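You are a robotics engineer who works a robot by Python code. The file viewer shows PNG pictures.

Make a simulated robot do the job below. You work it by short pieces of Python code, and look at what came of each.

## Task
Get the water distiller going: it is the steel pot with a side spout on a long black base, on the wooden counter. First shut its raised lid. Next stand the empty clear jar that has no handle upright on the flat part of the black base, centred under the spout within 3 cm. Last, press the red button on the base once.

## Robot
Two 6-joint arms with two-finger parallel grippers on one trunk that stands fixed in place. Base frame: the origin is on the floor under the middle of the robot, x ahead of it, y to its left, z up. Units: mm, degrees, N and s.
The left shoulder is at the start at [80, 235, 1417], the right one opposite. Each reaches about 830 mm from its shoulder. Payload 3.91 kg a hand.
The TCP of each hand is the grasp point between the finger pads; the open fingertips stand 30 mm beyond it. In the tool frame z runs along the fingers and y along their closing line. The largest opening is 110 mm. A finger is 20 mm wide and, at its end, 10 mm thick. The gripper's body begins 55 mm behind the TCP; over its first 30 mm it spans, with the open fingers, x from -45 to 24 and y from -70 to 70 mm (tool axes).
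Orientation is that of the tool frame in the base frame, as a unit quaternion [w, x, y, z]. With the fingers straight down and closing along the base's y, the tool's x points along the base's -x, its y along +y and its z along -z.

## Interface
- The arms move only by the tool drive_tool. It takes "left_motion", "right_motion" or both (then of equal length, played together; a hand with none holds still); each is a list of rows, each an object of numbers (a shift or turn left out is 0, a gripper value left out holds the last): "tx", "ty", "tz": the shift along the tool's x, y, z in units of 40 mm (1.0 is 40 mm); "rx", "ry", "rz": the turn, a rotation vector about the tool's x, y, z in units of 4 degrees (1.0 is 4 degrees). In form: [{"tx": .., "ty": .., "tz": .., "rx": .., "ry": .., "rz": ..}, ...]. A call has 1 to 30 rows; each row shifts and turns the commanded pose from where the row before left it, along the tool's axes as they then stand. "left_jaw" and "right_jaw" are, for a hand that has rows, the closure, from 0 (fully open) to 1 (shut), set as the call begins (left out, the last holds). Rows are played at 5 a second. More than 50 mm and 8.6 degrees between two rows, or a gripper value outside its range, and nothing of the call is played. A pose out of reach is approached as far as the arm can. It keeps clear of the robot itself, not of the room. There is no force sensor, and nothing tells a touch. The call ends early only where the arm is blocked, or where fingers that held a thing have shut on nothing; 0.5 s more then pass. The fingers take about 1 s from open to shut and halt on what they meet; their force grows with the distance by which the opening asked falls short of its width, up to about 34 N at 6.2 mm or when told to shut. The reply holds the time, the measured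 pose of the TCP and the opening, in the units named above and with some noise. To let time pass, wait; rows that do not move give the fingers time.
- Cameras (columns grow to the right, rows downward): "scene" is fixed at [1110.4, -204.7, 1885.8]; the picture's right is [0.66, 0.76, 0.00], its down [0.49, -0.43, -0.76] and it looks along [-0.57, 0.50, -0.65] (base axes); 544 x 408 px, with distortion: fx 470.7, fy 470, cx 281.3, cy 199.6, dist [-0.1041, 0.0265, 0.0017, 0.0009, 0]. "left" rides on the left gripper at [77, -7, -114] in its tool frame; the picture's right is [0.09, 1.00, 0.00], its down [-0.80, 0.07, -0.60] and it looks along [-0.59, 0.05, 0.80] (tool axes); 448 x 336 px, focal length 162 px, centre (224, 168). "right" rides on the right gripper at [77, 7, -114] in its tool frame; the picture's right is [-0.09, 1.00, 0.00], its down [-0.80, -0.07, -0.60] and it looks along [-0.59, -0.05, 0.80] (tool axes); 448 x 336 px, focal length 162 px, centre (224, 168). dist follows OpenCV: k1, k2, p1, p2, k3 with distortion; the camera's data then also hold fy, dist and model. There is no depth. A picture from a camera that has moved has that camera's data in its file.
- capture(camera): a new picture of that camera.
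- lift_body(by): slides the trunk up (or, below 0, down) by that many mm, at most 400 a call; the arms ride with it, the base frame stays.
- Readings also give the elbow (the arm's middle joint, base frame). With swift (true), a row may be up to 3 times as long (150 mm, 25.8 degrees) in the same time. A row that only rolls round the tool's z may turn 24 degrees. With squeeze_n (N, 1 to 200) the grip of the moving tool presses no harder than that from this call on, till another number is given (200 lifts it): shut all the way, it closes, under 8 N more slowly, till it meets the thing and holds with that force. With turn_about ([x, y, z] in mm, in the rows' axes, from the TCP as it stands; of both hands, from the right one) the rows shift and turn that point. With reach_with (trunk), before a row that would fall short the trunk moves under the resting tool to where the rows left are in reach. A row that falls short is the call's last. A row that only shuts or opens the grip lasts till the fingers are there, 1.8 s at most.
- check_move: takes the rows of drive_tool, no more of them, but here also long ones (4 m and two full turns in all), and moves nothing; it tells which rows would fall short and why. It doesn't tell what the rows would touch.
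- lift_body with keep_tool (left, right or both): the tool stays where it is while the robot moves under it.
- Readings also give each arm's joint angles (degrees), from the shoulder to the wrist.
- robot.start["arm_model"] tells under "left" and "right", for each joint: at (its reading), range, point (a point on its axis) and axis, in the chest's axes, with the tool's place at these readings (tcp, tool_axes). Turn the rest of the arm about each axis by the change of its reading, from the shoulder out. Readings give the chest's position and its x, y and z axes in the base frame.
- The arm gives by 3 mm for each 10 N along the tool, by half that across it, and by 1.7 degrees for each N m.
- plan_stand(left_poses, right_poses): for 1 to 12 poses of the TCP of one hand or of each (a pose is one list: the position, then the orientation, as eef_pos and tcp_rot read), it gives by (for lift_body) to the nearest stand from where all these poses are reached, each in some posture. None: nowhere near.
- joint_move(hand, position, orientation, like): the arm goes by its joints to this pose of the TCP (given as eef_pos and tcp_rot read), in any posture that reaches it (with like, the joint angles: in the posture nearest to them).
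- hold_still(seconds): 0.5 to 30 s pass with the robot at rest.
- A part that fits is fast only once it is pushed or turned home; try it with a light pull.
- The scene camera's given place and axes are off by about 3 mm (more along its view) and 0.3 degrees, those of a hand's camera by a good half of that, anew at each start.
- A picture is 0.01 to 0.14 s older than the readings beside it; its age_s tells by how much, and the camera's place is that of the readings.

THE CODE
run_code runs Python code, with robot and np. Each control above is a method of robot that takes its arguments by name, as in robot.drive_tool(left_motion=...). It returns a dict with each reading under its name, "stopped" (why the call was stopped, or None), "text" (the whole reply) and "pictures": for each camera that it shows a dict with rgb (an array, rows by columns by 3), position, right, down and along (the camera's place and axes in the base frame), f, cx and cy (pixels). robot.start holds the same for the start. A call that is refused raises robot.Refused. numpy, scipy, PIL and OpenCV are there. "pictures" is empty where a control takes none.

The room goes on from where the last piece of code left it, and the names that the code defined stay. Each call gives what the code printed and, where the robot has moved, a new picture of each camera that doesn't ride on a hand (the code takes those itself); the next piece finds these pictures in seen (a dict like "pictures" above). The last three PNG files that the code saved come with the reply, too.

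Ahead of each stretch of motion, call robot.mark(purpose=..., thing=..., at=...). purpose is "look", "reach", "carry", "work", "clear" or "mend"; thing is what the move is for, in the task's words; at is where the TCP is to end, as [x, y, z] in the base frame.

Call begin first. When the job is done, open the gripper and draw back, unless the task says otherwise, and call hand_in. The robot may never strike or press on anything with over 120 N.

Request:
begin()

```text
The code runs in /workdir/runs/start0.
time_s: 0.0
left_eef_pos: [385.8, 449.3, 1421.3]
left_tcp_rot: [-0.001, 0.001, 1.0, 0.001]
left_finger_gap: 109.8
left_joint angles: [1.8, 131.2, 0.0, 107.0, 130.2, -80.4, 13.3]
left_elbow: [98.2, 498.1, 1650.3]
right_eef_pos: [640.7, -233.4, 1117.7]
right_tcp_rot: [-0.001, 0.0, 1.0, -0.001]
right_finger_gap: 110.0
right_joint angles: [48.2, 11.2, 0.0, 67.6, 13.4, -114.5, 8.1]
right_elbow: [363.3, -268.8, 1206.4]
trunk travel left (down, up): [-912.0, 28.0]
chest position: [5.1, 1.6, 1416.3]
chest axes: [[1.0, 0.0, -0.0039], [0.0, 1.0, -0.0012], [0.0039, 0.0012, 1.0]]
at 0 s; pictures: scene
```

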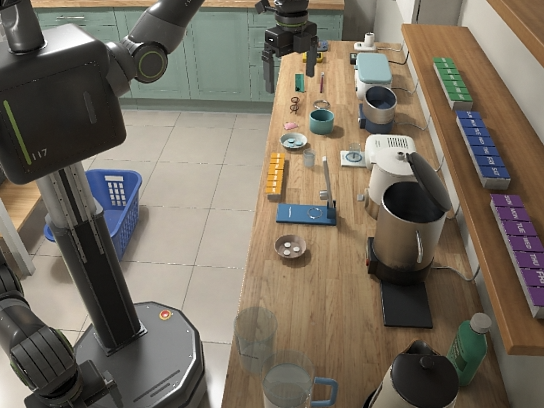

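```python
from PIL import Image
import cv2, json
print(robot.start.keys())
print(robot.start['arm_model'])
pics={}
for c in ['scene','left','right']:
    r=robot.capture(camera=c)
    p=r['pictures'][c]; pics[c]=p
    print(c,{k:v for k,v in p.items() if k!='rgb'})
    im=Image.fromarray(p['rgb']); im.resize((im.width*3,im.height*3),Image.BICUBIC).save(c+'.png')
print(r['text'])
```

```text
dict_keys(['stopped', 'text', 'time_s', 'left_eef_pos', 'left_tcp_rot', 'left_finger_gap', 'left_joint angles', 'left_elbow', 'right_eef_pos', 'right_tcp_rot', 'right_finger_gap', 'right_joint angles', 'right_elbow', 'trunk travel left (down, up)', 'chest position', 'chest axes', 'pictures', 'arm_model'])
{'left': {'at': [1.78, 131.2, 0.0, 106.99, 130.23, -80.43, 13.29], 'range': [[-66.0, 170.0], [-23.0, 147.0], [0.0, 0.0], [2.0, 144.0], [-164.0, 164.0], [-115.0, 115.0], [-172.0, 172.0]], 'point': [[74.4, 163.2, 0.7], [75.0, 233.2, 0.8], [73.2, 312.2, 70.0], [89.1, 496.2, 232.2], [183.8, 489.4, 230.2], [373.2, 444.6, 198.6], [373.6, 444.8, 143.6]], 'axis': [[0.001, -0.9686, -0.2486], [0.9994, -0.0077, 0.0341], [0.0, 0.0, 0.0], [0.0307, 0.6595, -0.7511], [-0.9606, 0.2271, 0.1601], [-0.2307, -0.973, -0.0039], [-0.007, -0.0023, 1.0]], 'slides': [False, False, False, False, False, False, False], 'tcp': [374.6, 445.1, 8.6], 'tool_axes': [[-1.0, 0.0009, -0.007], [0.0009, 1.0, 0.0024], [0.007, 0.0023, -1.0]]}, 'right': {'at': [48.18, 11.16, 0.0, 67.61, 13.42, -114.45, 8.09], 'range': [[-66.0, 170.0], [-23.0, 147.0], [0.0, 0.0], [2.0, 144.0], [-164.0, 164.0], [-115.0, 115.0], [-172.0, 172.0]], 'point': [[74.4, -166.8, 0.3], [87.3, -235.3, 5.8], [165.7, -246.9, -63.0], [361.9, -270.3, -209.3], [454.0, -261.9, -187.9], [631.2, -236.7, -105.0], [631.6, -236.7, -160.0]], 'axis': [[-0.001, -0.9692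, 0.2462], [-0.664, -0.1835, -0.7249], [0.0, 0.0, 0.0], [0.0403, -0.9768, 0.2103], [0.8984, 0.1276, 0.4203], [0.1408, -0.99, -0.0004], [0.0069, 0.0014, -1.0]], 'slides': [False, False, False, False, False, False, False], 'tcp': [632.5, -236.5, -295.0], 'tool_axes': [[-1.0, -0.0001, -0.0069], [-0.0001, 1.0, 0.0014], [0.0069, 0.0014, -1.0]]}}
scene {'position': array([1110.4, -204.7, 1885.8]), 'right': array([0.6552, 0.7555, 0.    ]), 'down': array([ 0.4909, -0.4257, -0.7601]), 'along': array([-0.5743,  0.498 , -0.6498]), 'f': 470.7, 'cx': 281.3, 'cy': 199.6, 'fy': 470.0, 'dist': array([-0.1041,  0.0265,  0.0017,  0.0009,  0.    ]), 'model': 'radial', 'age_s': 0.121}
left {'position': array([ 308.6,  442.2, 1536. ]), 'right': array([-0.0876,  0.9962, -0.0017]), 'down': array([0.8013, 0.0714, 0.594 ]), 'along': array([ 0.5918,  0.0508, -0.8044]), 'f': 162.0, 'cx': 224.0, 'cy': 168.0, 'age_s': 0.021}
right {'position': array([ 564.3, -228.2, 1232.1]), 'right': array([ 8.730e-02,  9.962e-01, -6.000e-04]), 'down': array([ 0.802 , -0.07  ,  0.5933]), 'along': array([ 0.591 , -0.0522, -0.8049]), 'f': 162.0, 'cx': 224.0, 'cy': 168.0, 'age_s': 0.032}
taken
at 0 s; pictures: scene.png, left.png, right.png
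```

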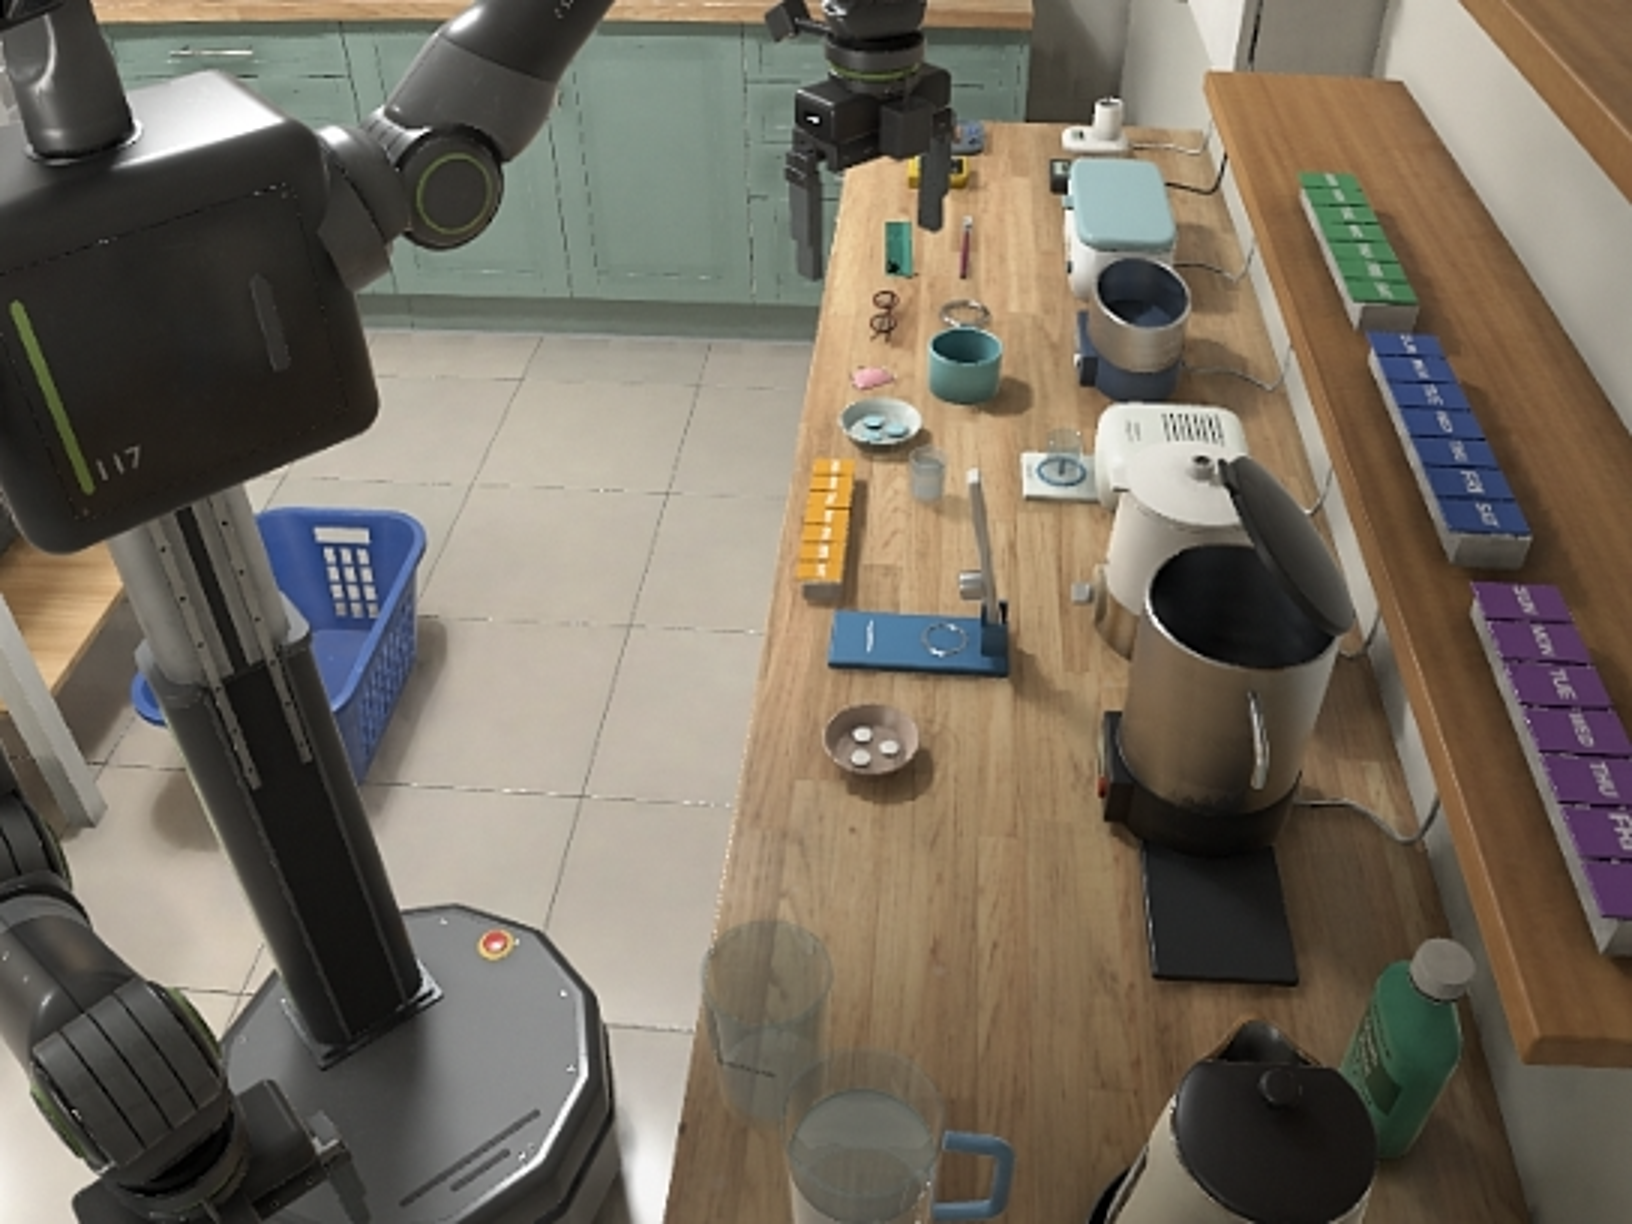

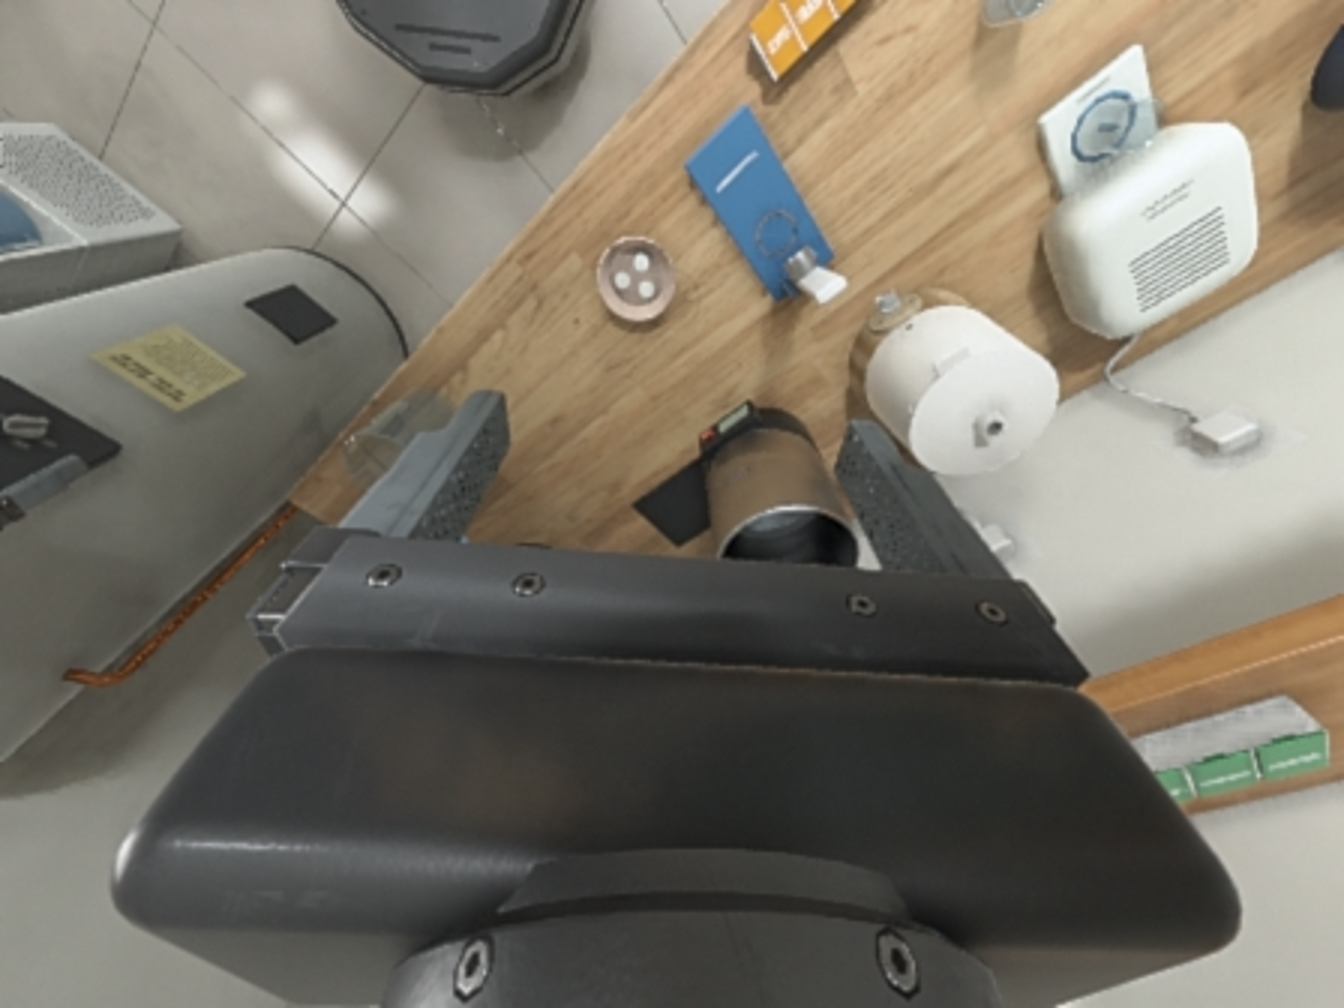

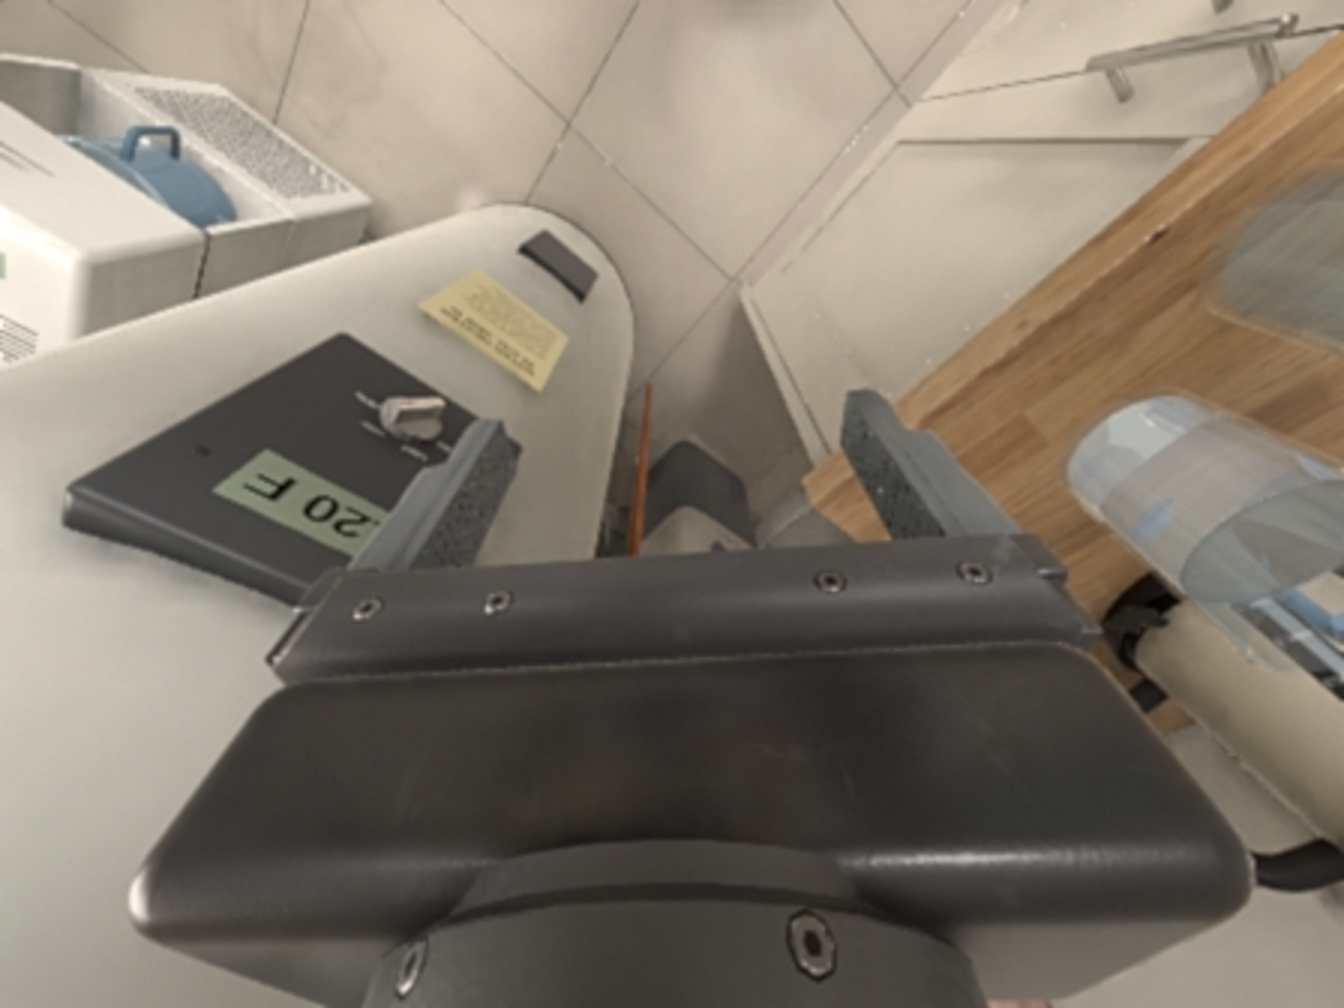

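```python
from scipy.spatial.transform import Rotation as Rot
np.set_printoptions(precision=1,suppress=True)
def ray(p,u,v):
    if 'dist' in p:
        K=np.array([[p['f'],0,p['cx']],[0,p.get('fy',p['f']),p['cy']],[0,0,1.]])
        x,y=cv2.undistortPoints(np.array([[[u,v]]],float),K,np.array(p['dist']))[0,0]
    else:
        x,y=(u-p['cx'])/p['f'],(v-p['cy'])/p['f']
    d=x*np.array(p['right'])+y*np.array(p['down'])+np.array(p['along'])
    return np.array(p['position'],float),d/np.linalg.norm(d)
def proj(p,X):
    X=np.atleast_2d(X)-p['position']
    c=np.stack([X@p['right'],X@p['down'],X@p['along']],1)
    x,y=c[:,0]/c[:,2],c[:,1]/c[:,2]
    if 'dist' in p:
        k1,k2,p1,p2,k3=p['dist']; r2=x*x+y*y; s=1+k1*r2+k2*r2**2+k3*r2**3
        x,y=x*s+2*p1*x*y+p2*(r2+2*x*x), y*s+p1*(r2+2*y*y)+2*p2*x*y
    return np.stack([p['f']*x+p['cx'],p.get('fy',p['f'])*y+p['cy']],1)
def tri(*obs):
    A=np.zeros((3,3));b=np.zeros(3);rs=[]
    for p,u,v in obs:
        o,d=ray(p,u,v);M=np.eye(3)-np.outer(d,d);A+=M;b+=M@o;rs.append((o,M))
    X=np.linalg.solve(A,b)
    return X,[round(float(np.linalg.norm(M@(X-o))),1) for o,M in rs]
def onz(p,u,v,z):
    o,d=ray(p,u,v);return o+d*(z-o[2])/d[2]
def crop(p,box,name,s=8,pts=None,grid=10):
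    im=Image.fromarray(p['rgb']).crop(box); im=im.resize((im.width*s,im.height*s),Image.BICUBIC)
    a=np.array(im).copy()
    for x in range((box[0]//grid+1)*grid,box[2],grid):
        X=int((x-box[0]+.5)*s); cv2.line(a,(X,0),(X,8),(255,255,0),1); cv2.putText(a,str(x),(X-12,20),0,0.4,(255,255,0),1)
    for y in range((box[1]//grid+1)*grid,box[3],grid):
        Y=int((y-box[1]+.5)*s); cv2.line(a,(0,Y),(8,Y),(255,255,0),1); cv2.putText(a,str(y),(10,Y+4),0,0.4,(255,255,0),1)
    if pts is not None:
        for u,v in proj(p,pts):
            cv2.circle(a,(int((u-box[0]+.5)*s),int((v-box[1]+.5)*s)),1,(255,0,255),-1)
    Image.fromarray(a).save(name)
def avgcap(c,n=6):
    ps=[robot.capture(camera=c)['pictures'][c] for i in range(n)]
    p=dict(ps[0]); p['rgb']=np.mean([q['rgb'].astype(float) for q in ps],0).round().astype(np.uint8)
    for k in ['position','right','down','along']: p[k]=np.mean([q[k] for q in ps],0)
    return p
S0=avgcap('scene');L0=avgcap('left');R0=avgcap('right')
def f3(x): return (x+.5)/3-.5
for n,a,b in [('pill',(861,735),(641,262)),('pill2',(889,748),(646,289)),('pill3',(861,758),(623,280)),('blue corner',(830,665),(686,163)),('blue c2',(835,612),(746,104)),('redbutton',(1102,786),(708,436)),('base corner',(1154,976),(635,507)),('base corner2',(1297,981),(679,545)),('white knob',(1203,462),(995,428))]:
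    print(n,tri((S0,f3(a[0]),f3(a[1])),(L0,f3(b[0]),f3(b[1]))))
crop(S0,(340,140,490,340),'a.png',6)
crop(L0,(195,115,305,200),'b.png',10)
crop(S0,(215,290,355,408),'c.png',8)
```

```text
pill (array([418.4, 414.6, 924. ]), [0.6, 0.6])
pill2 (array([447.4, 422.6, 923.7]), [1.6, 1.6])
pill3 (array([439.8, 395. , 923.3]), [1.2, 1.2])
blue corner (array([322.4, 457. , 920.4]), [1.4, 1.4])
blue c2 (array([270.2, 509.4, 926.6]), [0.7, 0.7])
redbutton (array([622.6, 518.4, 946.8]), [2.0, 2.0])
base corner (array([773.6, 420.8, 915.8]), [0.8, 0.8])
base corner2 (array([852.9, 501.9, 913.1]), [3.4, 3.4])
white knob (array([ 500.7,  773.2, 1115.1]), [3.1, 3.1])
at 0 s; pictures: a.png, b.png, c.png
```

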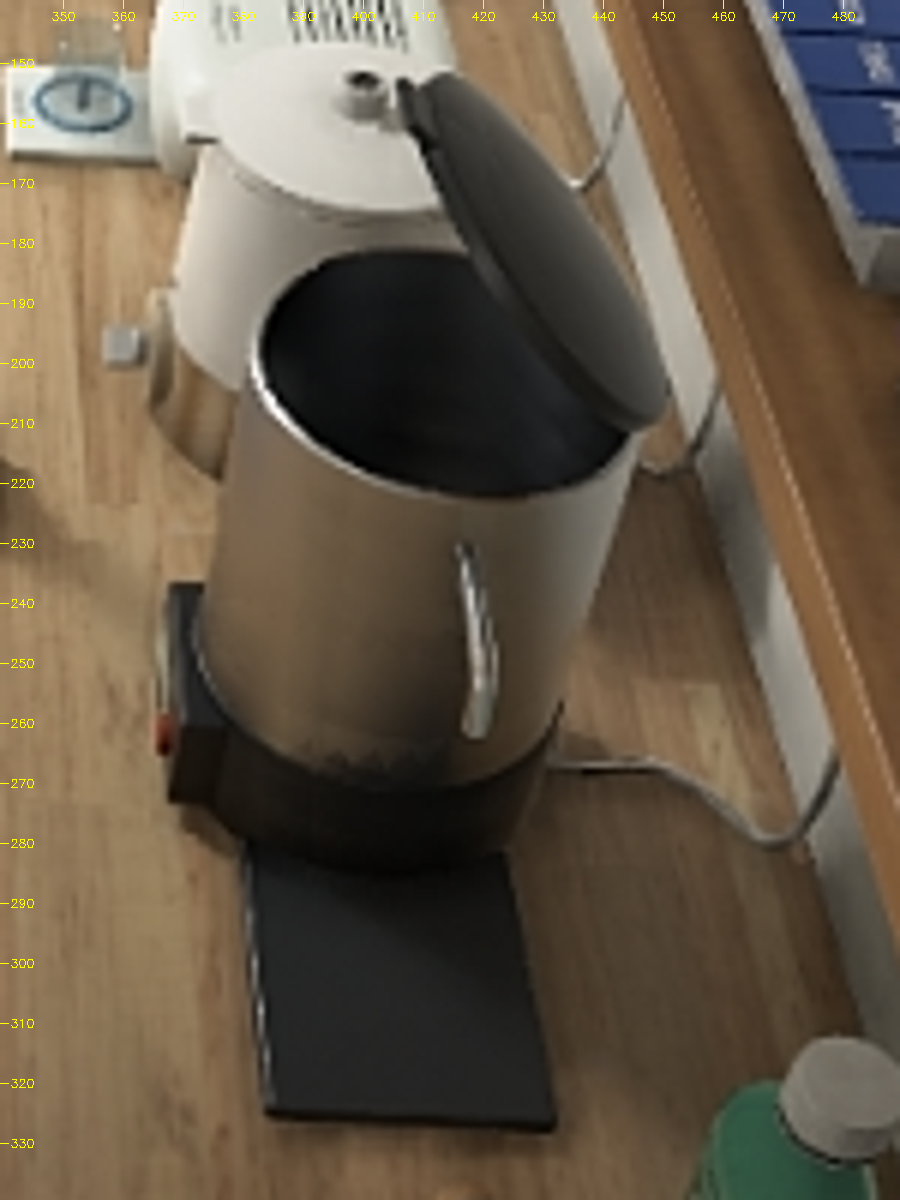

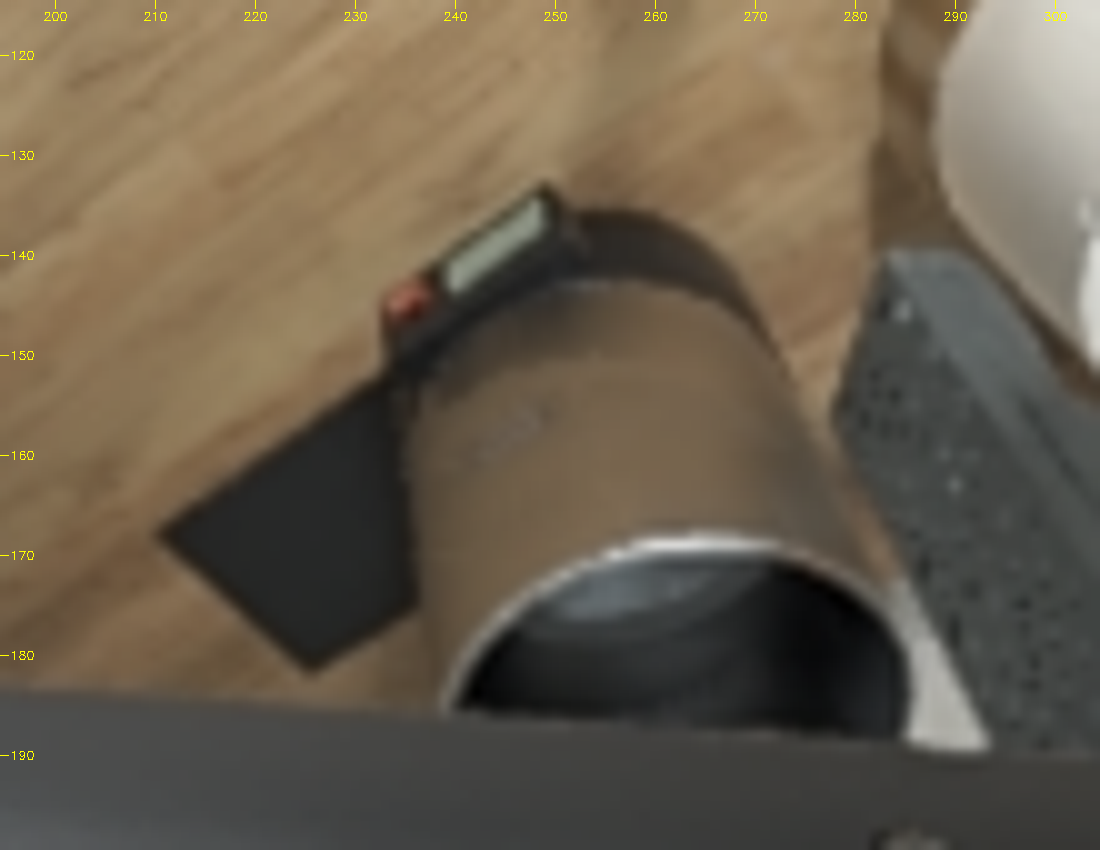

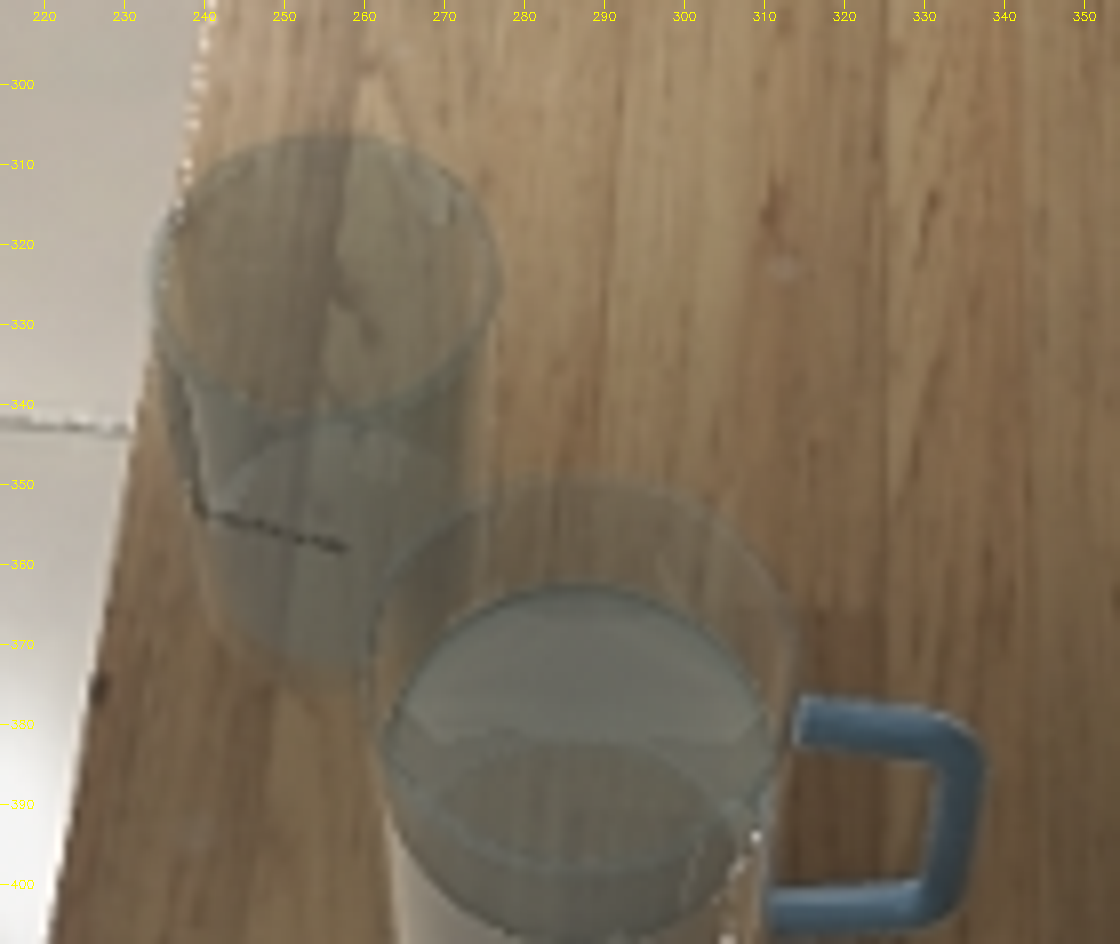

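```python
from scipy.optimize import least_squares
for z in (905,912,920):
    a=onz(S0,f3(840),f3(180),z);b=onz(S0,221,407,z); c=onz(L0,f3(728),f3(5),z); d=onz(L0,f3(292),f3(492),z); e=onz(R0,f3(1340),f3(28),z); g=onz(R0,f3(803),f3(480),z)
    n=np.array([-(a-b)[1],(a-b)[0],0]);n/=-np.linalg.norm(n)
    print(z,np.round(n,3).tolist(),[round(x@n,1) for x in (a,b,c,d,e,g)],d,g)
print('corner',tri((L0,f3(290),f3(495)),(R0,f3(803),f3(480))))
def circ(c,r,n=90):
    t=np.linspace(0,2*np.pi,n,endpoint=False); return np.array(c)+r*np.stack([np.cos(t),np.sin(t),0*t],1)
def fitcirc(obs,x0,fixz=None):
    def res(x):
        z=x[2] if fixz is None else fixz
        C=circ([x[0],x[1],z],x[3],1500); out=[]
        for p,pts in obs:
            P=proj(p,C)
            for q in pts: out.append(np.min(np.linalg.norm(P-q,axis=1)))
        return out
    s=least_squares(res,x0,diff_step=1e-3); return s.x,np.round(s.fun,1)
A=lambda x,y:(340+(x+.5)/6-.5,140+(y+.5)/6-.5)
B=lambda x,y:(195+(x+.5)/10-.5,115+(y+.5)/10-.5)
rim=fitcirc([(S0,[A(251,360),A(270,415),A(340,468),A(420,494),A(500,500),A(580,482),A(630,442),A(275,295),A(330,258),A(400,246),A(460,254)]),(L0,[B(441,706),B(480,640),B(560,575),B(690,536),B(800,555),B(880,610),B(912,680),B(908,730)])],[680,600,1130,75])
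print(rim)
crop(R0,(330,30,448,230),'a.png',6)
crop(L0,(90,110,180,190),'b.png',10)
crop(S0,(340,140,490,340),'c.png',6,circ(rim[0][:3],rim[0][3]))
```

```text
905 [0.705, 0.709, -0.0] [np.float64(477.2), np.float64(477.2), np.float64(483.3), np.float64(478.6), np.float64(454.7), np.float64(455.0)] [ 801.  -121.9  905. ] [ 788.6 -142.9  905. ]
912 [0.705, 0.709, -0.0] [np.float64(478.4), np.float64(478.4), np.float64(483.9), np.float64(479.2), np.float64(450.1), np.float64(450.3)] [ 795.5 -115.6  912. ] [ 783.8 -144.7  912. ]
920 [0.705, 0.709, -0.0] [np.float64(479.7), np.float64(479.7), np.float64(484.5), np.float64(479.9), np.float64(444.7), np.float64(445.0)] [ 789.3 -108.5  920. ] [ 778.4 -146.8  920. ]
corner (array([ 808.8, -137.2,  890. ]), [8.2, 8.2])
(array([ 668.8,  600.9, 1143.9,   78.4]), array([1.1, 0.1, 0.3, 0.6, 0.5, 0.1, 0.9, 0.9, 0.3, 0.8, 0.5, 0.6, 0.5,
       0.9, 1.3, 0.5, 0.4, 0.8, 0.9]))
at 0 s; pictures: a.png, b.png, c.png
```

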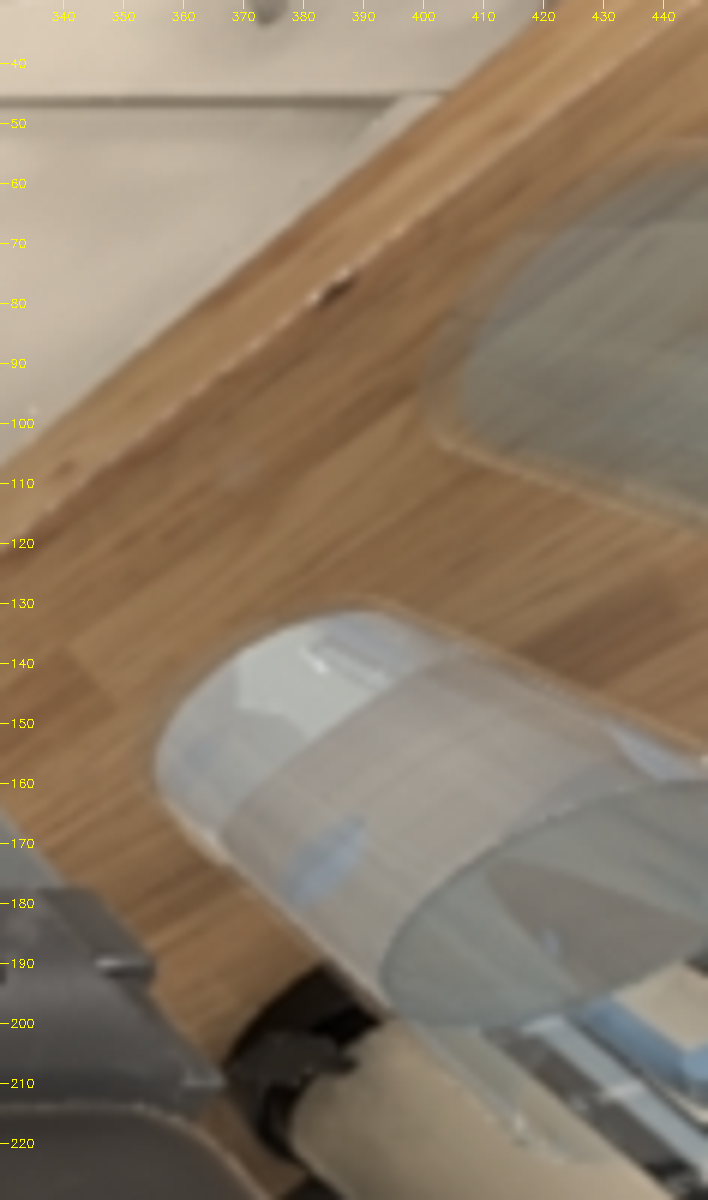

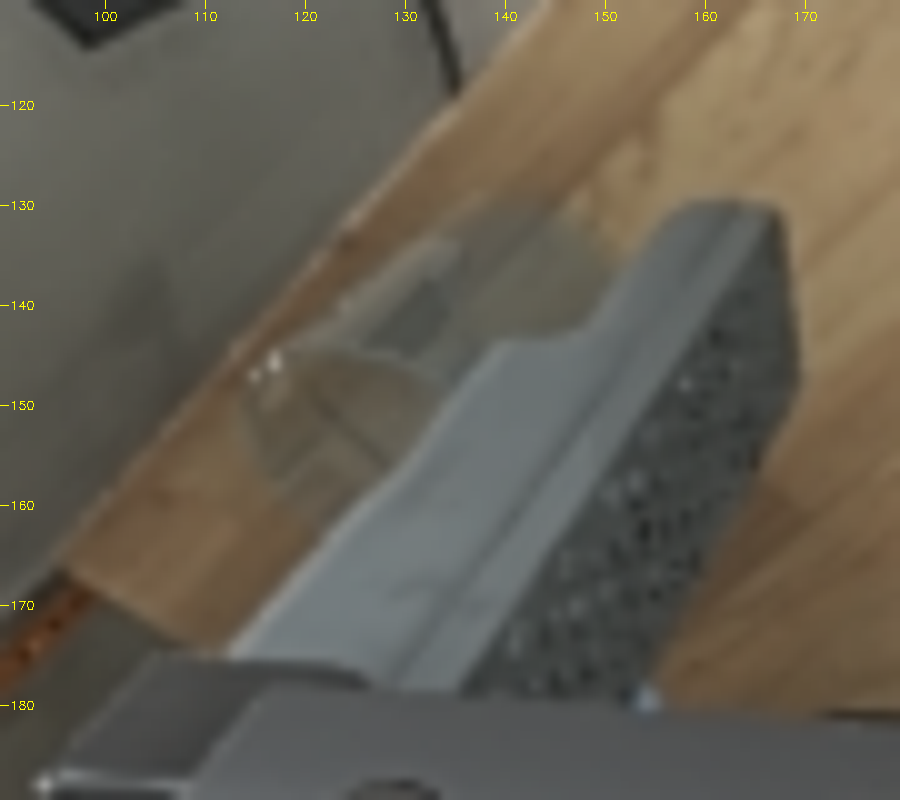

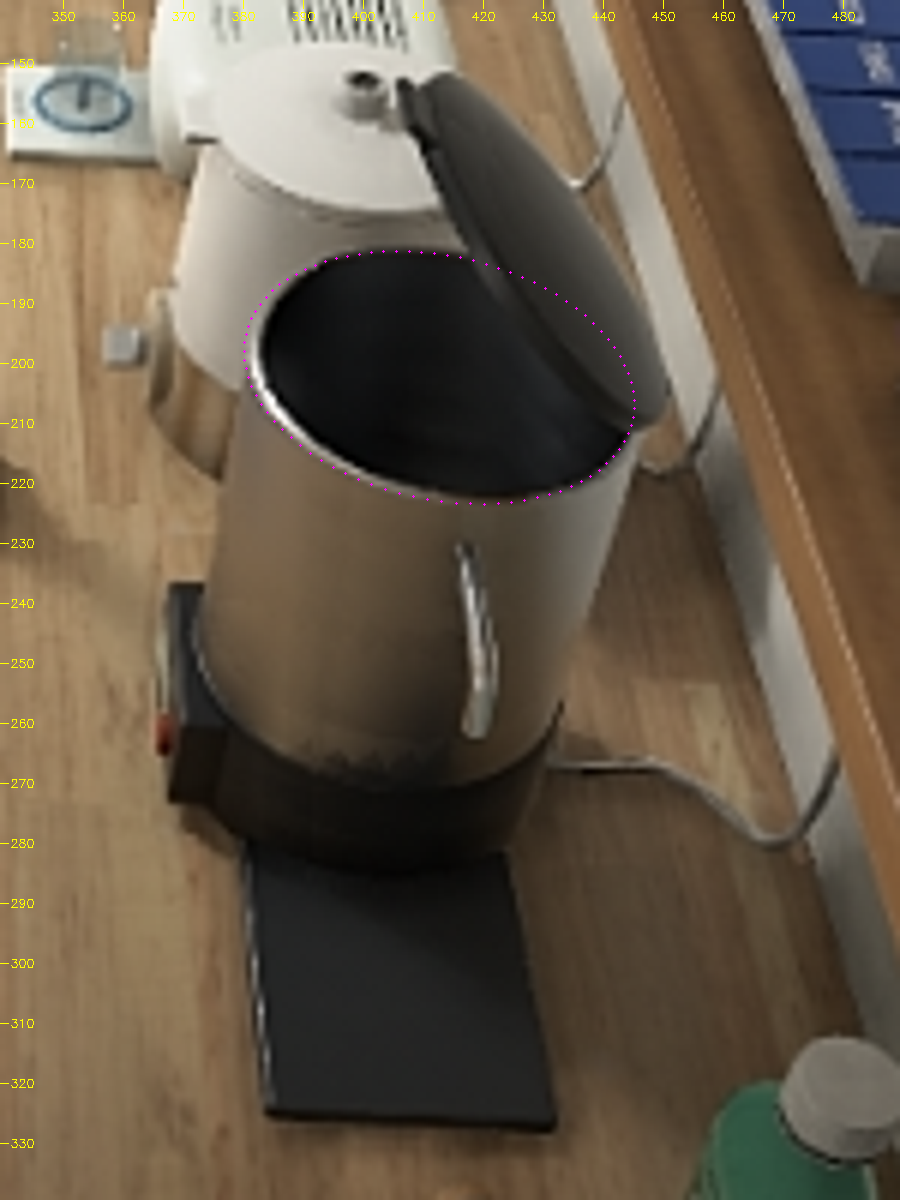

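```python
N=np.array([0.705,0.709,0]);N/=np.linalg.norm(N);T=np.array([N[1],-N[0],0]);Z=np.array([0,0,1.])
def cf(X): X=np.array(X); return np.array([X@N,X@T,X[2]])
def bf(n,t,z): return n*N+t*T+z*Z
k=tri((S0,227,375),(R0,385.3,78),(L0,124.5,133.2));print('knot',k,cf(k[0]))
print(tri((S0,227,375),(R0,385.3,78)))
C=lambda x,y:(215+(x+.5)/8-.5,290+(y+.5)/8-.5)
D=lambda x,y:(330+(x+.5)/6-.5,30+(y+.5)/6-.5)
E=lambda x,y:(90+(x+.5)/10-.5,110+(y+.5)/10-.5)
jt=fitcirc([(S0,[C(150,285),C(180,200),C(250,148),C(330,132),C(420,152),C(480,205),C(502,270),C(480,345),C(410,405),C(320,425),C(230,405),C(170,350)]),(L0,[E(238,400),E(250,465),E(280,505),E(265,360),E(320,352),E(390,368),E(440,398)])],[640,130,1040,45]);print('jar top',jt,cf(jt[0][:3]))
jb=fitcirc([(S0,[C(197,560),C(220,630),C(270,677),C(340,692)]),(R0,[D(420,380),D(435,440),D(450,300),D(520,225),D(600,170),D(690,140)]),(L0,[E(520,200),E(580,215),E(615,260),E(470,210)])],[640,130,905,45]);print('jar bottom',jb,cf(jb[0][:3]))
print('pot',cf(rim[0][:3]))
for n,q in [('btn',[622.6,518.4,946.8]),('bc',[773.6,420.8,915.8]),('bc2',[852.9,501.9,913.1])]: print(n,cf(q))
for z in (910,915):
  print(z,[cf(onz(S0,*A(*q),z)) for q in [(268,1106),(557,1121),(507,853),(246,850)]])
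# lid points: intersect with plane t=t_pot
def ont(p,u,v,t):
    o,d=ray(p,u,v); return o+d*(t-o@T)/(d@T)
def onn(p,u,v,n):
    o,d=ray(p,u,v); return o+d*(n-o@N)/(d@N)
pc=cf(rim[0][:3])
for q in [(402,82),(410,130),(440,72),(668,380),(645,428)]: print(q,cf(ont(S0,*A(*q),pc[1])))
for q in [(464,548),(485,670),(476,735)]: print(q,[cf(ont(S0,*A(*q),pc[1]+d)) for d in (78,110,140,160)])
print('cam',cf(S0['position']),'L',cf([385.8,449.3,1421.3]),'R',cf([640.7,-233.4,1117.7]),'Lsh',cf([80,235,1417]),'Rsh',cf([80,-235,1417]))
```

```text
knot (array([628.2,  52.9, 908.7]), [2.7, 3.0, 0.8]) [480.4 408.2 908.7]
(array([628.7,  51.4, 911.1]), [2.7, 2.7])
jar top (array([ 641.9,  129.5, 1054.7,   45.6]), array([0. , 0.1, 0.1, 0. , 0. , 0. , 0.2, 0.2, 0.1, 0.1, 0. , 0.1, 0.2,
       0.4, 0.6, 0.7, 0. , 0.5, 0.8])) [ 544.4  363.8 1054.7]
jar bottom (array([642.6, 127.7, 908.3,  40.6]), array([0.6, 1. , 1.2, 1.4, 0.5, 1.1, 0.7, 0.1, 0.1, 0.5, 0.7, 0. , 0.8,
       0.8])) [543.6 365.7 908.3]
pot [ 897.7   50.6 1143.9]
btn [806.6  76.  946.8]
bc [843.9 251.9 915.8]
bc2 [957.3 250.9 913.1]
910 [array([844.3, 245. , 910. ]), array([962.8, 246.1, 910. ]), array([963.9, 104.3, 910. ]), array([846.9, 109.4, 910. ])]
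915 [array([843.3, 248.5, 915. ]), array([961.2, 249.6, 915. ]), array([962.3, 108.6, 915. ]), array([845.9, 113.6, 915. ])]
(402, 82) [ 859.3   50.6 1284.4]
(410, 130) [ 866.    50.6 1262.6]
(440, 72) [ 872.6   50.6 1289.7]
(668, 380) [ 991.4   50.6 1144.6]
(645, 428) [ 988.    50.6 1118.2]
(464, 548) [array([ 901.2,  128.6, 1119.8]), array([ 890.7,  160.6, 1150.3]), array([ 880.8,  190.6, 1178.9]), array([ 874.3,  210.6, 1198. ])]
(485, 670) [array([ 922.6,  128.6, 1051.9]), array([ 911.2,  160.6, 1085.1]), array([ 900.6,  190.6, 1116.2]), array([ 893.5,  210.6, 1137. ])]
(476, 735) [array([ 926.5,  128.6, 1012.8]), array([ 915. ,  160.6, 1047.6]), array([ 904.2,  190.6, 1080.2]), array([ 897. ,  210.6, 1102. ])]
cam [ 637.8  931.7 1885.8] L [ 590.6  -43.2 1421.3] R [ 286.3  618.9 1117.7] Lsh [ 223. -109. 1417.] Rsh [-110.2  222.4 1417. ]
at 0 s; pictures: none, as the robot has not moved
```

```python
# shelf edge: intersect plane from scene with ray from the left camera
o1,d1=ray(S0,f3(1206),f3(72));o2,d2=ray(S0,f3(1536),f3(1035))
for z in (1200,1250,1300,1350,1400):
    print(z,cf(onz(S0,f3(1206),f3(72),z)),cf(onz(S0,f3(1536),f3(1035),z)),cf(onz(S0,f3(1400),f3(80),z)),'L',cf(onz(L0,f3(1095),f3(700),z)),cf(onz(L0,f3(1340),f3(625),z)))
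print('wall foot',cf(onz(S0,f3(1425),f3(850),908)),cf(onz(L0,f3(1200),f3(325),908)))
print('upper shelf',[cf(onn(S0,f3(1500),f3(0),n)) for n in (950,1000)])
for n,a,b in [('heater knob',(25,427),(412,415)),('label',(180,410),(542,391)),('blackpatch',(298,344),(584,302))]:
    k=tri((L0,f3(a[0]),f3(a[1])),(R0,f3(b[0]),f3(b[1])));print(n,k,cf(k[0]))
k=tri((S0,f3(973),f3(472)),(L0,f3(830),f3(290)));print('lever',k,cf(k[0]))
mw=fitcirc([(S0,[C(380,745),C(430,650),C(570,583),C(710,640),C(772,745),C(730,865),C(580,940),C(430,865)]),(R0,[D(380,975),D(420,890),D(520,825),D(640,785),D(420,1020),D(520,1022),D(640,975)])],[770,90,1020,50]);print('mug water',mw,cf(mw[0][:3]))
print('bottle',cf(onz(S0,f3(1375),f3(1130),908)),[cf(onz(S0,f3(1443),f3(962),z)) for z in (1050,1100)])
print('kettle top',[cf(onz(S0,f3(1275),f3(1140),z)) for z in (1100,1150)],'spout',[cf(onz(S0,f3(1250),f3(1020),z)) for z in (1100,1150)])
AM=robot.start['arm_model']
def fk(q,hand='left',chest=None):
    m=AM[hand]; Rm=np.eye(3); t=np.zeros(3); pts=[]
    for i in range(7):
        p=np.array(m['point'][i]);a=np.array(m['axis'][i]); pts.append(Rm@p+t)
        if np.linalg.norm(a)<.5: continue
        Ri=Rot.from_rotvec(a/np.linalg.norm(a)*np.radians(q[i]-m['at'][i])).as_matrix()
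        t=t+Rm@(p-Ri@p); Rm=Rm@Ri
    c=np.array([5.1,1.6,1416.3 if chest is None else chest]); CA=np.array(robot.start['chest axes']).T
    return CA@(Rm@np.array(m['tcp'])+t)+c, CA@Rm@np.array(m['tool_axes']).T, np.array(pts)@CA.T+c
print(fk(AM['left']['at']))
idx=[0,1,3,4,5,6]
def ik(P,Rm,q0,chest=None,hand='left'):
    lo=np.array(AM[hand]['range'])[idx,0];hi=np.array(AM[hand]['range'])[idx,1]
    def full(x): q=np.zeros(7);q[idx]=x;return q
    def res(x):
        p,r,_=fk(full(x),hand,chest); return np.r_[p-P,200*Rot.from_matrix(r@Rm.T).as_rotvec()]
    s=least_squares(res,np.clip(np.array(q0)[idx],lo+.01,hi-.01),bounds=(lo,hi)); return full(s.x),np.linalg.norm(s.fun)
def ori(a,p,roll=0):
    a,p=np.radians([a,p]); h=np.cos(a)*N-np.sin(a)*T
    z=h*np.cos(p)-Z*np.sin(p); x=-h*np.sin(p)-Z*np.cos(p)
    return np.stack([x,np.cross(z,x),z],1)@Rot.from_euler('z',roll,degrees=True).as_matrix()
print(ori(-45,90))
```

```text
1200 [ 1004.8 -1027.7  1200. ] [ 996.4  480.6 1200. ] [ 1276.1 -1033.2  1200. ] L [1277.2 -135.7 1200. ] [1289.6 -366.6 1200. ]
1250 [ 978.1 -884.8 1250. ] [ 970.3  513.5 1250. ] [1229.5 -889.9 1250. ] L [1166.1 -129.4 1250. ] [1176.8 -325.9 1250. ]
1300 [ 951.3 -742.  1300. ] [ 944.1  546.4 1300. ] [1183.  -746.7 1300. ] L [1055.1 -123.  1300. ] [1063.9 -285.2 1300. ]
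1350 [ 924.5 -599.1 1350. ] [ 918.   579.3 1350. ] [1136.5 -603.4 1350. ] L [ 944.1 -116.6 1350. ] [ 951.  -244.5 1350. ]
1400 [ 897.8 -456.3 1400. ] [ 891.8  612.1 1400. ] [1089.9 -460.2 1400. ] L [ 833.1 -110.3 1400. ] [ 838.2 -203.7 1400. ]
wall foot [1102.3   99.5  908. ] [1096.8 -482.8  908. ]
upper shelf [array([ 950. ,  111. , 1648.4]), array([1000. ,  -20.4, 1610.4])]
heater knob (array([ 690.8, -409.9,  942.6]), [1.2, 1.2]) [196.4 778.8 942.6]
label (array([ 752.8, -380.6,  759.7]), [1.3, 1.3]) [260.9 802.2 759.7]
blackpatch (array([ 749.7, -387.3,  417.5]), [0.4, 0.4]) [254.  804.6 417.5]
lever (array([ 388.5,  572.5, 1136.8]), [3.1, 3.1]) [ 679.9 -128.2 1136.8]
mug water (array([ 774.9,   99.5, 1023. ,   47.4]), array([0.3, 0.2, 0.7, 0.1, 0.5, 1. , 1. , 1.8, 1. , 1.4, 0.2, 1.1, 0.8,
       0.7, 0.6])) [ 616.9  479.3 1023. ]
bottle [1000.5  377.5  908. ] [array([1023.8,  323.9, 1050. ]), array([1000.7,  360.3, 1100. ])]
kettle top [array([ 866.9,  495.6, 1100. ]), array([ 852.3,  523.4, 1150. ])] spout [array([ 863.1,  411.8, 1100. ]), array([ 848.8,  444.9, 1150. ])]
(array([ 379.7,  446.7, 1422.9]), array([[-1.,  0.,  0.],
       [ 0.,  1.,  0.],
       [-0.,  0., -1.]]), array([[  79.5,  164.8, 1416.5],
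       [  80.1,  234.8, 1416.5],
       [  78.6,  313.9, 1485.6],
       [  95.1,  498.1, 1647.6],
       [ 189.8,  491.3, 1645.2],
       [ 379.1,  446.4, 1612.9],
       [ 379.3,  446.6, 1557.9]]))
[[-1. -0.  0.]
 [-0.  1.  0.]
 [-0.  0. -1.]]
at 0 s; pictures: none, as the robot has not moved
```

```python
from scipy.spatial.transform import Slerp
def sim(wps,q0,verbose=True,n=8):
    q=np.array(q0,float); P0,Rr,_=fk(q,chest=wps[0][2]); c0=wps[0][2]
    for P1,R1,c,name in wps:
        sl=Slerp([0,1],Rot.from_matrix([Rr,R1])); mx=0; em=0; m6=999
        for s in np.linspace(0,1,n+1)[1:]:
            q2,e=ik(P0+(P1-P0)*s,sl(s).as_matrix(),q,c0+(c-c0)*s); mx=max(mx,np.abs(q2-q).max()); em=max(e,em); q=q2; m6=min(m6,abs(q[5]))
        pts=fk(q,chest=c)[2]
        print(name,q,'err',round(em,1),'step',round(mx),'min|q6|',round(m6),'elbow',cf(pts[3]),'wrist',cf(pts[5]))
        P0,Rr,c0=P1,R1,c
    return q
for ch in (1266,1216,1166):
  print(ch)
  sim([(bf(770,51,1370),ori(0,55),1416,'pre'),(bf(865,51,1310),ori(0,55),1416,'lid0'),(bf(820,51,1185),ori(0,55),1416,'lid1'),(bf(560,200,1250),ori(-20,35),1416,'mid'),(bf(470,300,1030),ori(-40,20),ch,'pregrasp'),(bf(536,358,1020),ori(-40,20),ch,'grasp'),(bf(760,225,1040),ori(10,20),ch,'preplace'),(bf(892,202,1028),ori(10,20),ch,'place'),(bf(760,225,1040),ori(10,20),ch,'back'),(bf(770,76,965),ori(0,40),ch,'button')],AM['left']['at'])
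print(proj(R0,[[640,-233,860],[640,-165,860],[640,-300,860]])*3)
```

```text
1266
pre [-29.9 147.    0.   96.2 108.9 -27.2  68.4] err 42.1 step 12 min|q6| 27 elbow [ 454.1 -160.5 1671.8] wrist [ 649.7   -5.3 1522.9]
lid0 [-48.  147.    0.   79.9 142.9 -13.3  33.1] err 73.9 step 8 min|q6| 13 elbow [ 497.7 -133.6 1625. ] wrist [ 722.5  -40.8 1465.8]
lid1 [-57.2 147.    0.   90.5   5.4  -3.2 172. ] err 90.4 step 64 min|q6| 2 elbow [ 516.4 -125.4 1595.7] wrist [ 684.5  -57.2 1368.5]
mid [-34.6 147.    0.  136.6 -11.9 -38.7 168.1] err 141.4 step 7 min|q6| 9 elbow [ 466.2 -152.2 1661.1] wrist [ 478.1  -22.5 1401.2]
pregrasp [-45.9 147.    0.  139.8 -47.2 -52.4 172. ] err 234.4 step 6 min|q6| 41 elbow [ 493.1 -136.  1481.1] wrist [ 458.5  -45.7 1207. ]
grasp [-44.6 147.    0.  132.9 -48.2 -48.5 172. ] err 277.1 step 1 min|q6| 48 elbow [ 490.3 -137.5 1484.7] wrist [ 493.2  -36.4 1212.2]
preplace [-46.2 147.    0.  113.2  -5.4 -36.2 172. ] err 267.4 step 6 min|q6| 36 elbow [ 493.9 -135.6 1480.1] wrist [ 588.9  -28.4 1227.1]
place [-52.6 147.    0.   97.   -5.8 -27.5 172. ] err 251.9 step 2 min|q6| 28 elbow [ 507.4 -129.  1460.7] wrist [ 659.8  -43.4 1228.4]
back [-46.2 147.    0.  113.2  -5.4 -36.1 172. ] err 248.5 step 2 min|q6| 29 elbow [ 493.9 -135.6 1480.1] wrist [ 588.9  -28.4 1227.1]
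button [-58.6 147.    0.  105.1  -0.9 -24.8 172. ] err 222.4 step 2 min|q6| 25 elbow [ 518.9 -124.6 1441.3] wrist [ 618.7  -59.7 1176.1]
1216
pre [-29.9 147.    0.   96.2 108.9 -27.2  68.4] err 42.1 step 12 min|q6| 27 elbow [ 454.1 -160.5 1671.8] wrist [ 649.7   -5.3 1522.9]
lid0 [-48.  147.    0.   79.9 142.9 -13.3  33.1] err 73.9 step 8 min|q6| 13 elbow [ 497.7 -133.6 1625. ] wrist [ 722.5  -40.8 1465.8]
lid1 [-57.2 147.    0.   90.5   5.4  -3.2 172. ] err 90.4 step 64 min|q6| 2 elbow [ 516.4 -125.4 1595.7] wrist [ 684.5  -57.2 1368.5]
mid [-34.6 147.    0.  136.6 -11.9 -38.7 168.1] err 141.4 step 7 min|q6| 9 elbow [ 466.2 -152.2 1661.1] wrist [ 478.1  -22.5 1401.2]
pregrasp [-39.  147.    0.  141.4 -43.  -50.1 171.3] err 216.0 step 5 min|q6| 40 elbow [ 477.  -145.3 1450.2] wrist [ 453.5  -35.3 1182.1]
grasp [-38.9 147.    0.  133.9 -45.2 -46.3 172. ] err 258.4 step 1 min|q6| 46 elbow [ 476.9 -145.4 1450.3] wrist [ 490.7  -26.5 1185.4]
preplace [-42.5 147.    0.  113.   -3.7 -35.6 172. ] err 248.8 step 5 min|q6| 36 elbow [ 485.4 -140.3 1440.8] wrist [ 590.4  -20.3 1197.7]
place [-49.6 147.    0.   96.1  -4.9 -26.6 172. ] err 232.7 step 2 min|q6| 27 elbow [ 501.3 -131.9 1420. ] wrist [ 664.2  -36.3 1199. ]
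back [-42.5 147.    0.  113.   -3.7 -35.6 172. ] err 229.6 step 2 min|q6| 28 elbow [ 485.4 -140.3 1440.8] wrist [ 590.4  -20.3 1197.7]
button [-55.  147.    0.  105.2   0.9 -24.8 172. ] err 204.8 step 2 min|q6| 25 elbow [ 512.2 -127.  1403. ] wrist [ 621.4  -49.4 1145. ]
1166
pre [-29.9 147.    0.   96.2 108.9 -27.2  68.4] err 42.1 step 12 min|q6| 27 elbow [ 454.1 -160.5 1671.8] wrist [ 649.7   -5.3 1522.9]
lid0 [-48.  147.    0.   79.9 142.9 -13.3  33.1] err 73.9 step 8 min|q6| 13 elbow [ 497.7 -133.6 1625. ] wrist [ 722.5  -40.8 1465.8]
lid1 [-57.2 147.    0.   90.5   5.4  -3.2 172. ] err 90.4 step 64 min|q6| 2 elbow [ 516.4 -125.4 1595.7] wrist [ 684.5  -57.2 1368.5]
mid [-34.6 147.    0.  136.6 -11.9 -38.7 168.1] err 141.4 step 7 min|q6| 9 elbow [ 466.2 -152.2 1661.1] wrist [ 478.1  -22.5 1401.2]
pregrasp [-31.4 147.    0.  142.6 -38.5 -46.9 170.7] err 200.4 step 4 min|q6| 40 elbow [ 458.  -157.8 1418.5] wrist [ 448.6  -26.  1159.5]
grasp [-32.8 147.    0.  134.5 -42.  -43.5 172. ] err 242.4 step 1 min|q6| 43 elbow [ 461.7 -155.3 1415.2] wrist [ 488.2  -17.5 1160.6]
preplace [-38.2 147.    0.  112.8  -0.7 -34.8 169.8] err 232.8 step 6 min|q6| 35 elbow [ 475.2 -146.4 1402.1] wrist [ 590.8  -12.3 1171.6]
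place [-46.6 147.    0.   95.   -4.2 -25.4 172. ] err 216.8 step 2 min|q6| 25 elbow [ 494.8 -135.2 1379. ] wrist [ 668.6  -30.  1171.1]
back [-38.2 147.    0.  112.8  -0.7 -34.8 169.8] err 213.9 step 2 min|q6| 27 elbow [ 475.2 -146.4 1402.1] wrist [ 590.8  -12.3 1171.6]
button [-50.3 147.    0.  105.6   7.4 -24.3 166.7] err 190.9 step 2 min|q6| 24 elbow [ 502.7 -131.2 1367.9] wrist [ 622.4  -37.  1120.3]
[[674.9 278.7]
 [771.5 269.5]
 [581.6 287.5]]
at 0 s; pictures: none, as the robot has not moved
```

```python
rng=np.random.default_rng(0)
def allik(P,Rm,chest,hand='left',n=25):
    r=np.array(AM[hand]['range']); sols=[]
    for i in range(n):
        q,e=ik(P,Rm,rng.uniform(r[:,0],r[:,1]),chest,hand)
        if e<1 and not any(np.abs(q-s).max()<3 for s in sols): sols.append(q)
    return sols
ch=1216
for P,Rm,c,name in [(bf(770,51,1370),ori(0,55),1416,'pre'),(bf(865,51,1310),ori(0,55),1416,'lid0'),(bf(820,51,1185),ori(0,55),1416,'lid1'),(bf(865,51,1310),ori(0,55),ch,'lid0'),(bf(820,51,1185),ori(0,55),ch,'lid1'),(bf(470,300,1030),ori(-40,20),ch,'pregrasp'),(bf(536,358,1020),ori(-40,20),ch,'grasp'),(bf(760,225,1040),ori(10,20),ch,'preplace'),(bf(892,202,1028),ori(10,20),ch,'place'),(bf(770,76,965),ori(0,40),ch,'button')]:
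    print(name,c)
    for q in allik(P,Rm,c): print('   ',q,'elbow',cf(fk(q,chest=c)[2][3]))
```

```text
pre 1416
lid0 1416
    [  50.2   49.5    0.    70.2 -159.2   97.  -147.1] elbow [ 562.9 -100.7 1309.9]
    [ 50.2  49.5   0.   70.2  20.8 -97.   32.9] elbow [ 562.9 -100.6 1309.9]
lid1 1416
    [  32.9   44.6    0.    81.6 -161.1   90.5 -138.5] elbow [ 520.1 -136.5 1227. ]
    [ 32.9  44.6   0.   81.7  18.9 -90.5  41.5] elbow [ 520.  -136.4 1226.9]
lid0 1216
    [  80.5   50.3    0.    52.4   10.1 -107.9   19.4] elbow [ 577.4  -39.2 1254.7]
lid1 1216
    [  54.5   52.3    0.    80.5   23.4 -110.9   35.2] elbow [ 571.  -102.4 1137.1]
    [  54.5   52.3    0.    80.5 -156.6  110.9 -144.8] elbow [ 571.1 -102.4 1137.2]
pregrasp 1216
grasp 1216
    [ 22.7 -18.9   0.  108.4 -25.7 -59.4   3.5] elbow [234.   74.1 915.7]
preplace 1216
    [  41.4   10.4    0.    80.6  133.7   80.2 -127.9] elbow [430.4  47.1 973.5]
    [ 41.4  10.4   0.   80.6 -46.3 -80.2  52.1] elbow [430.4  47.2 973.5]
place 1216
    [ 53.3  22.    0.   48.  -39.4 -61.3  62.7] elbow [ 501.3   42.2 1049. ]
    [  53.3   22.     0.    48.   140.6   61.3 -117.4] elbow [ 501.3   42.1 1049.1]
button 1216
    [ 23.1  35.    0.   97.3  -1.3 -85.8  47.2] elbow [ 467.2 -135.2  963.9]
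at 0 s; pictures: none, as the robot has not moved
```

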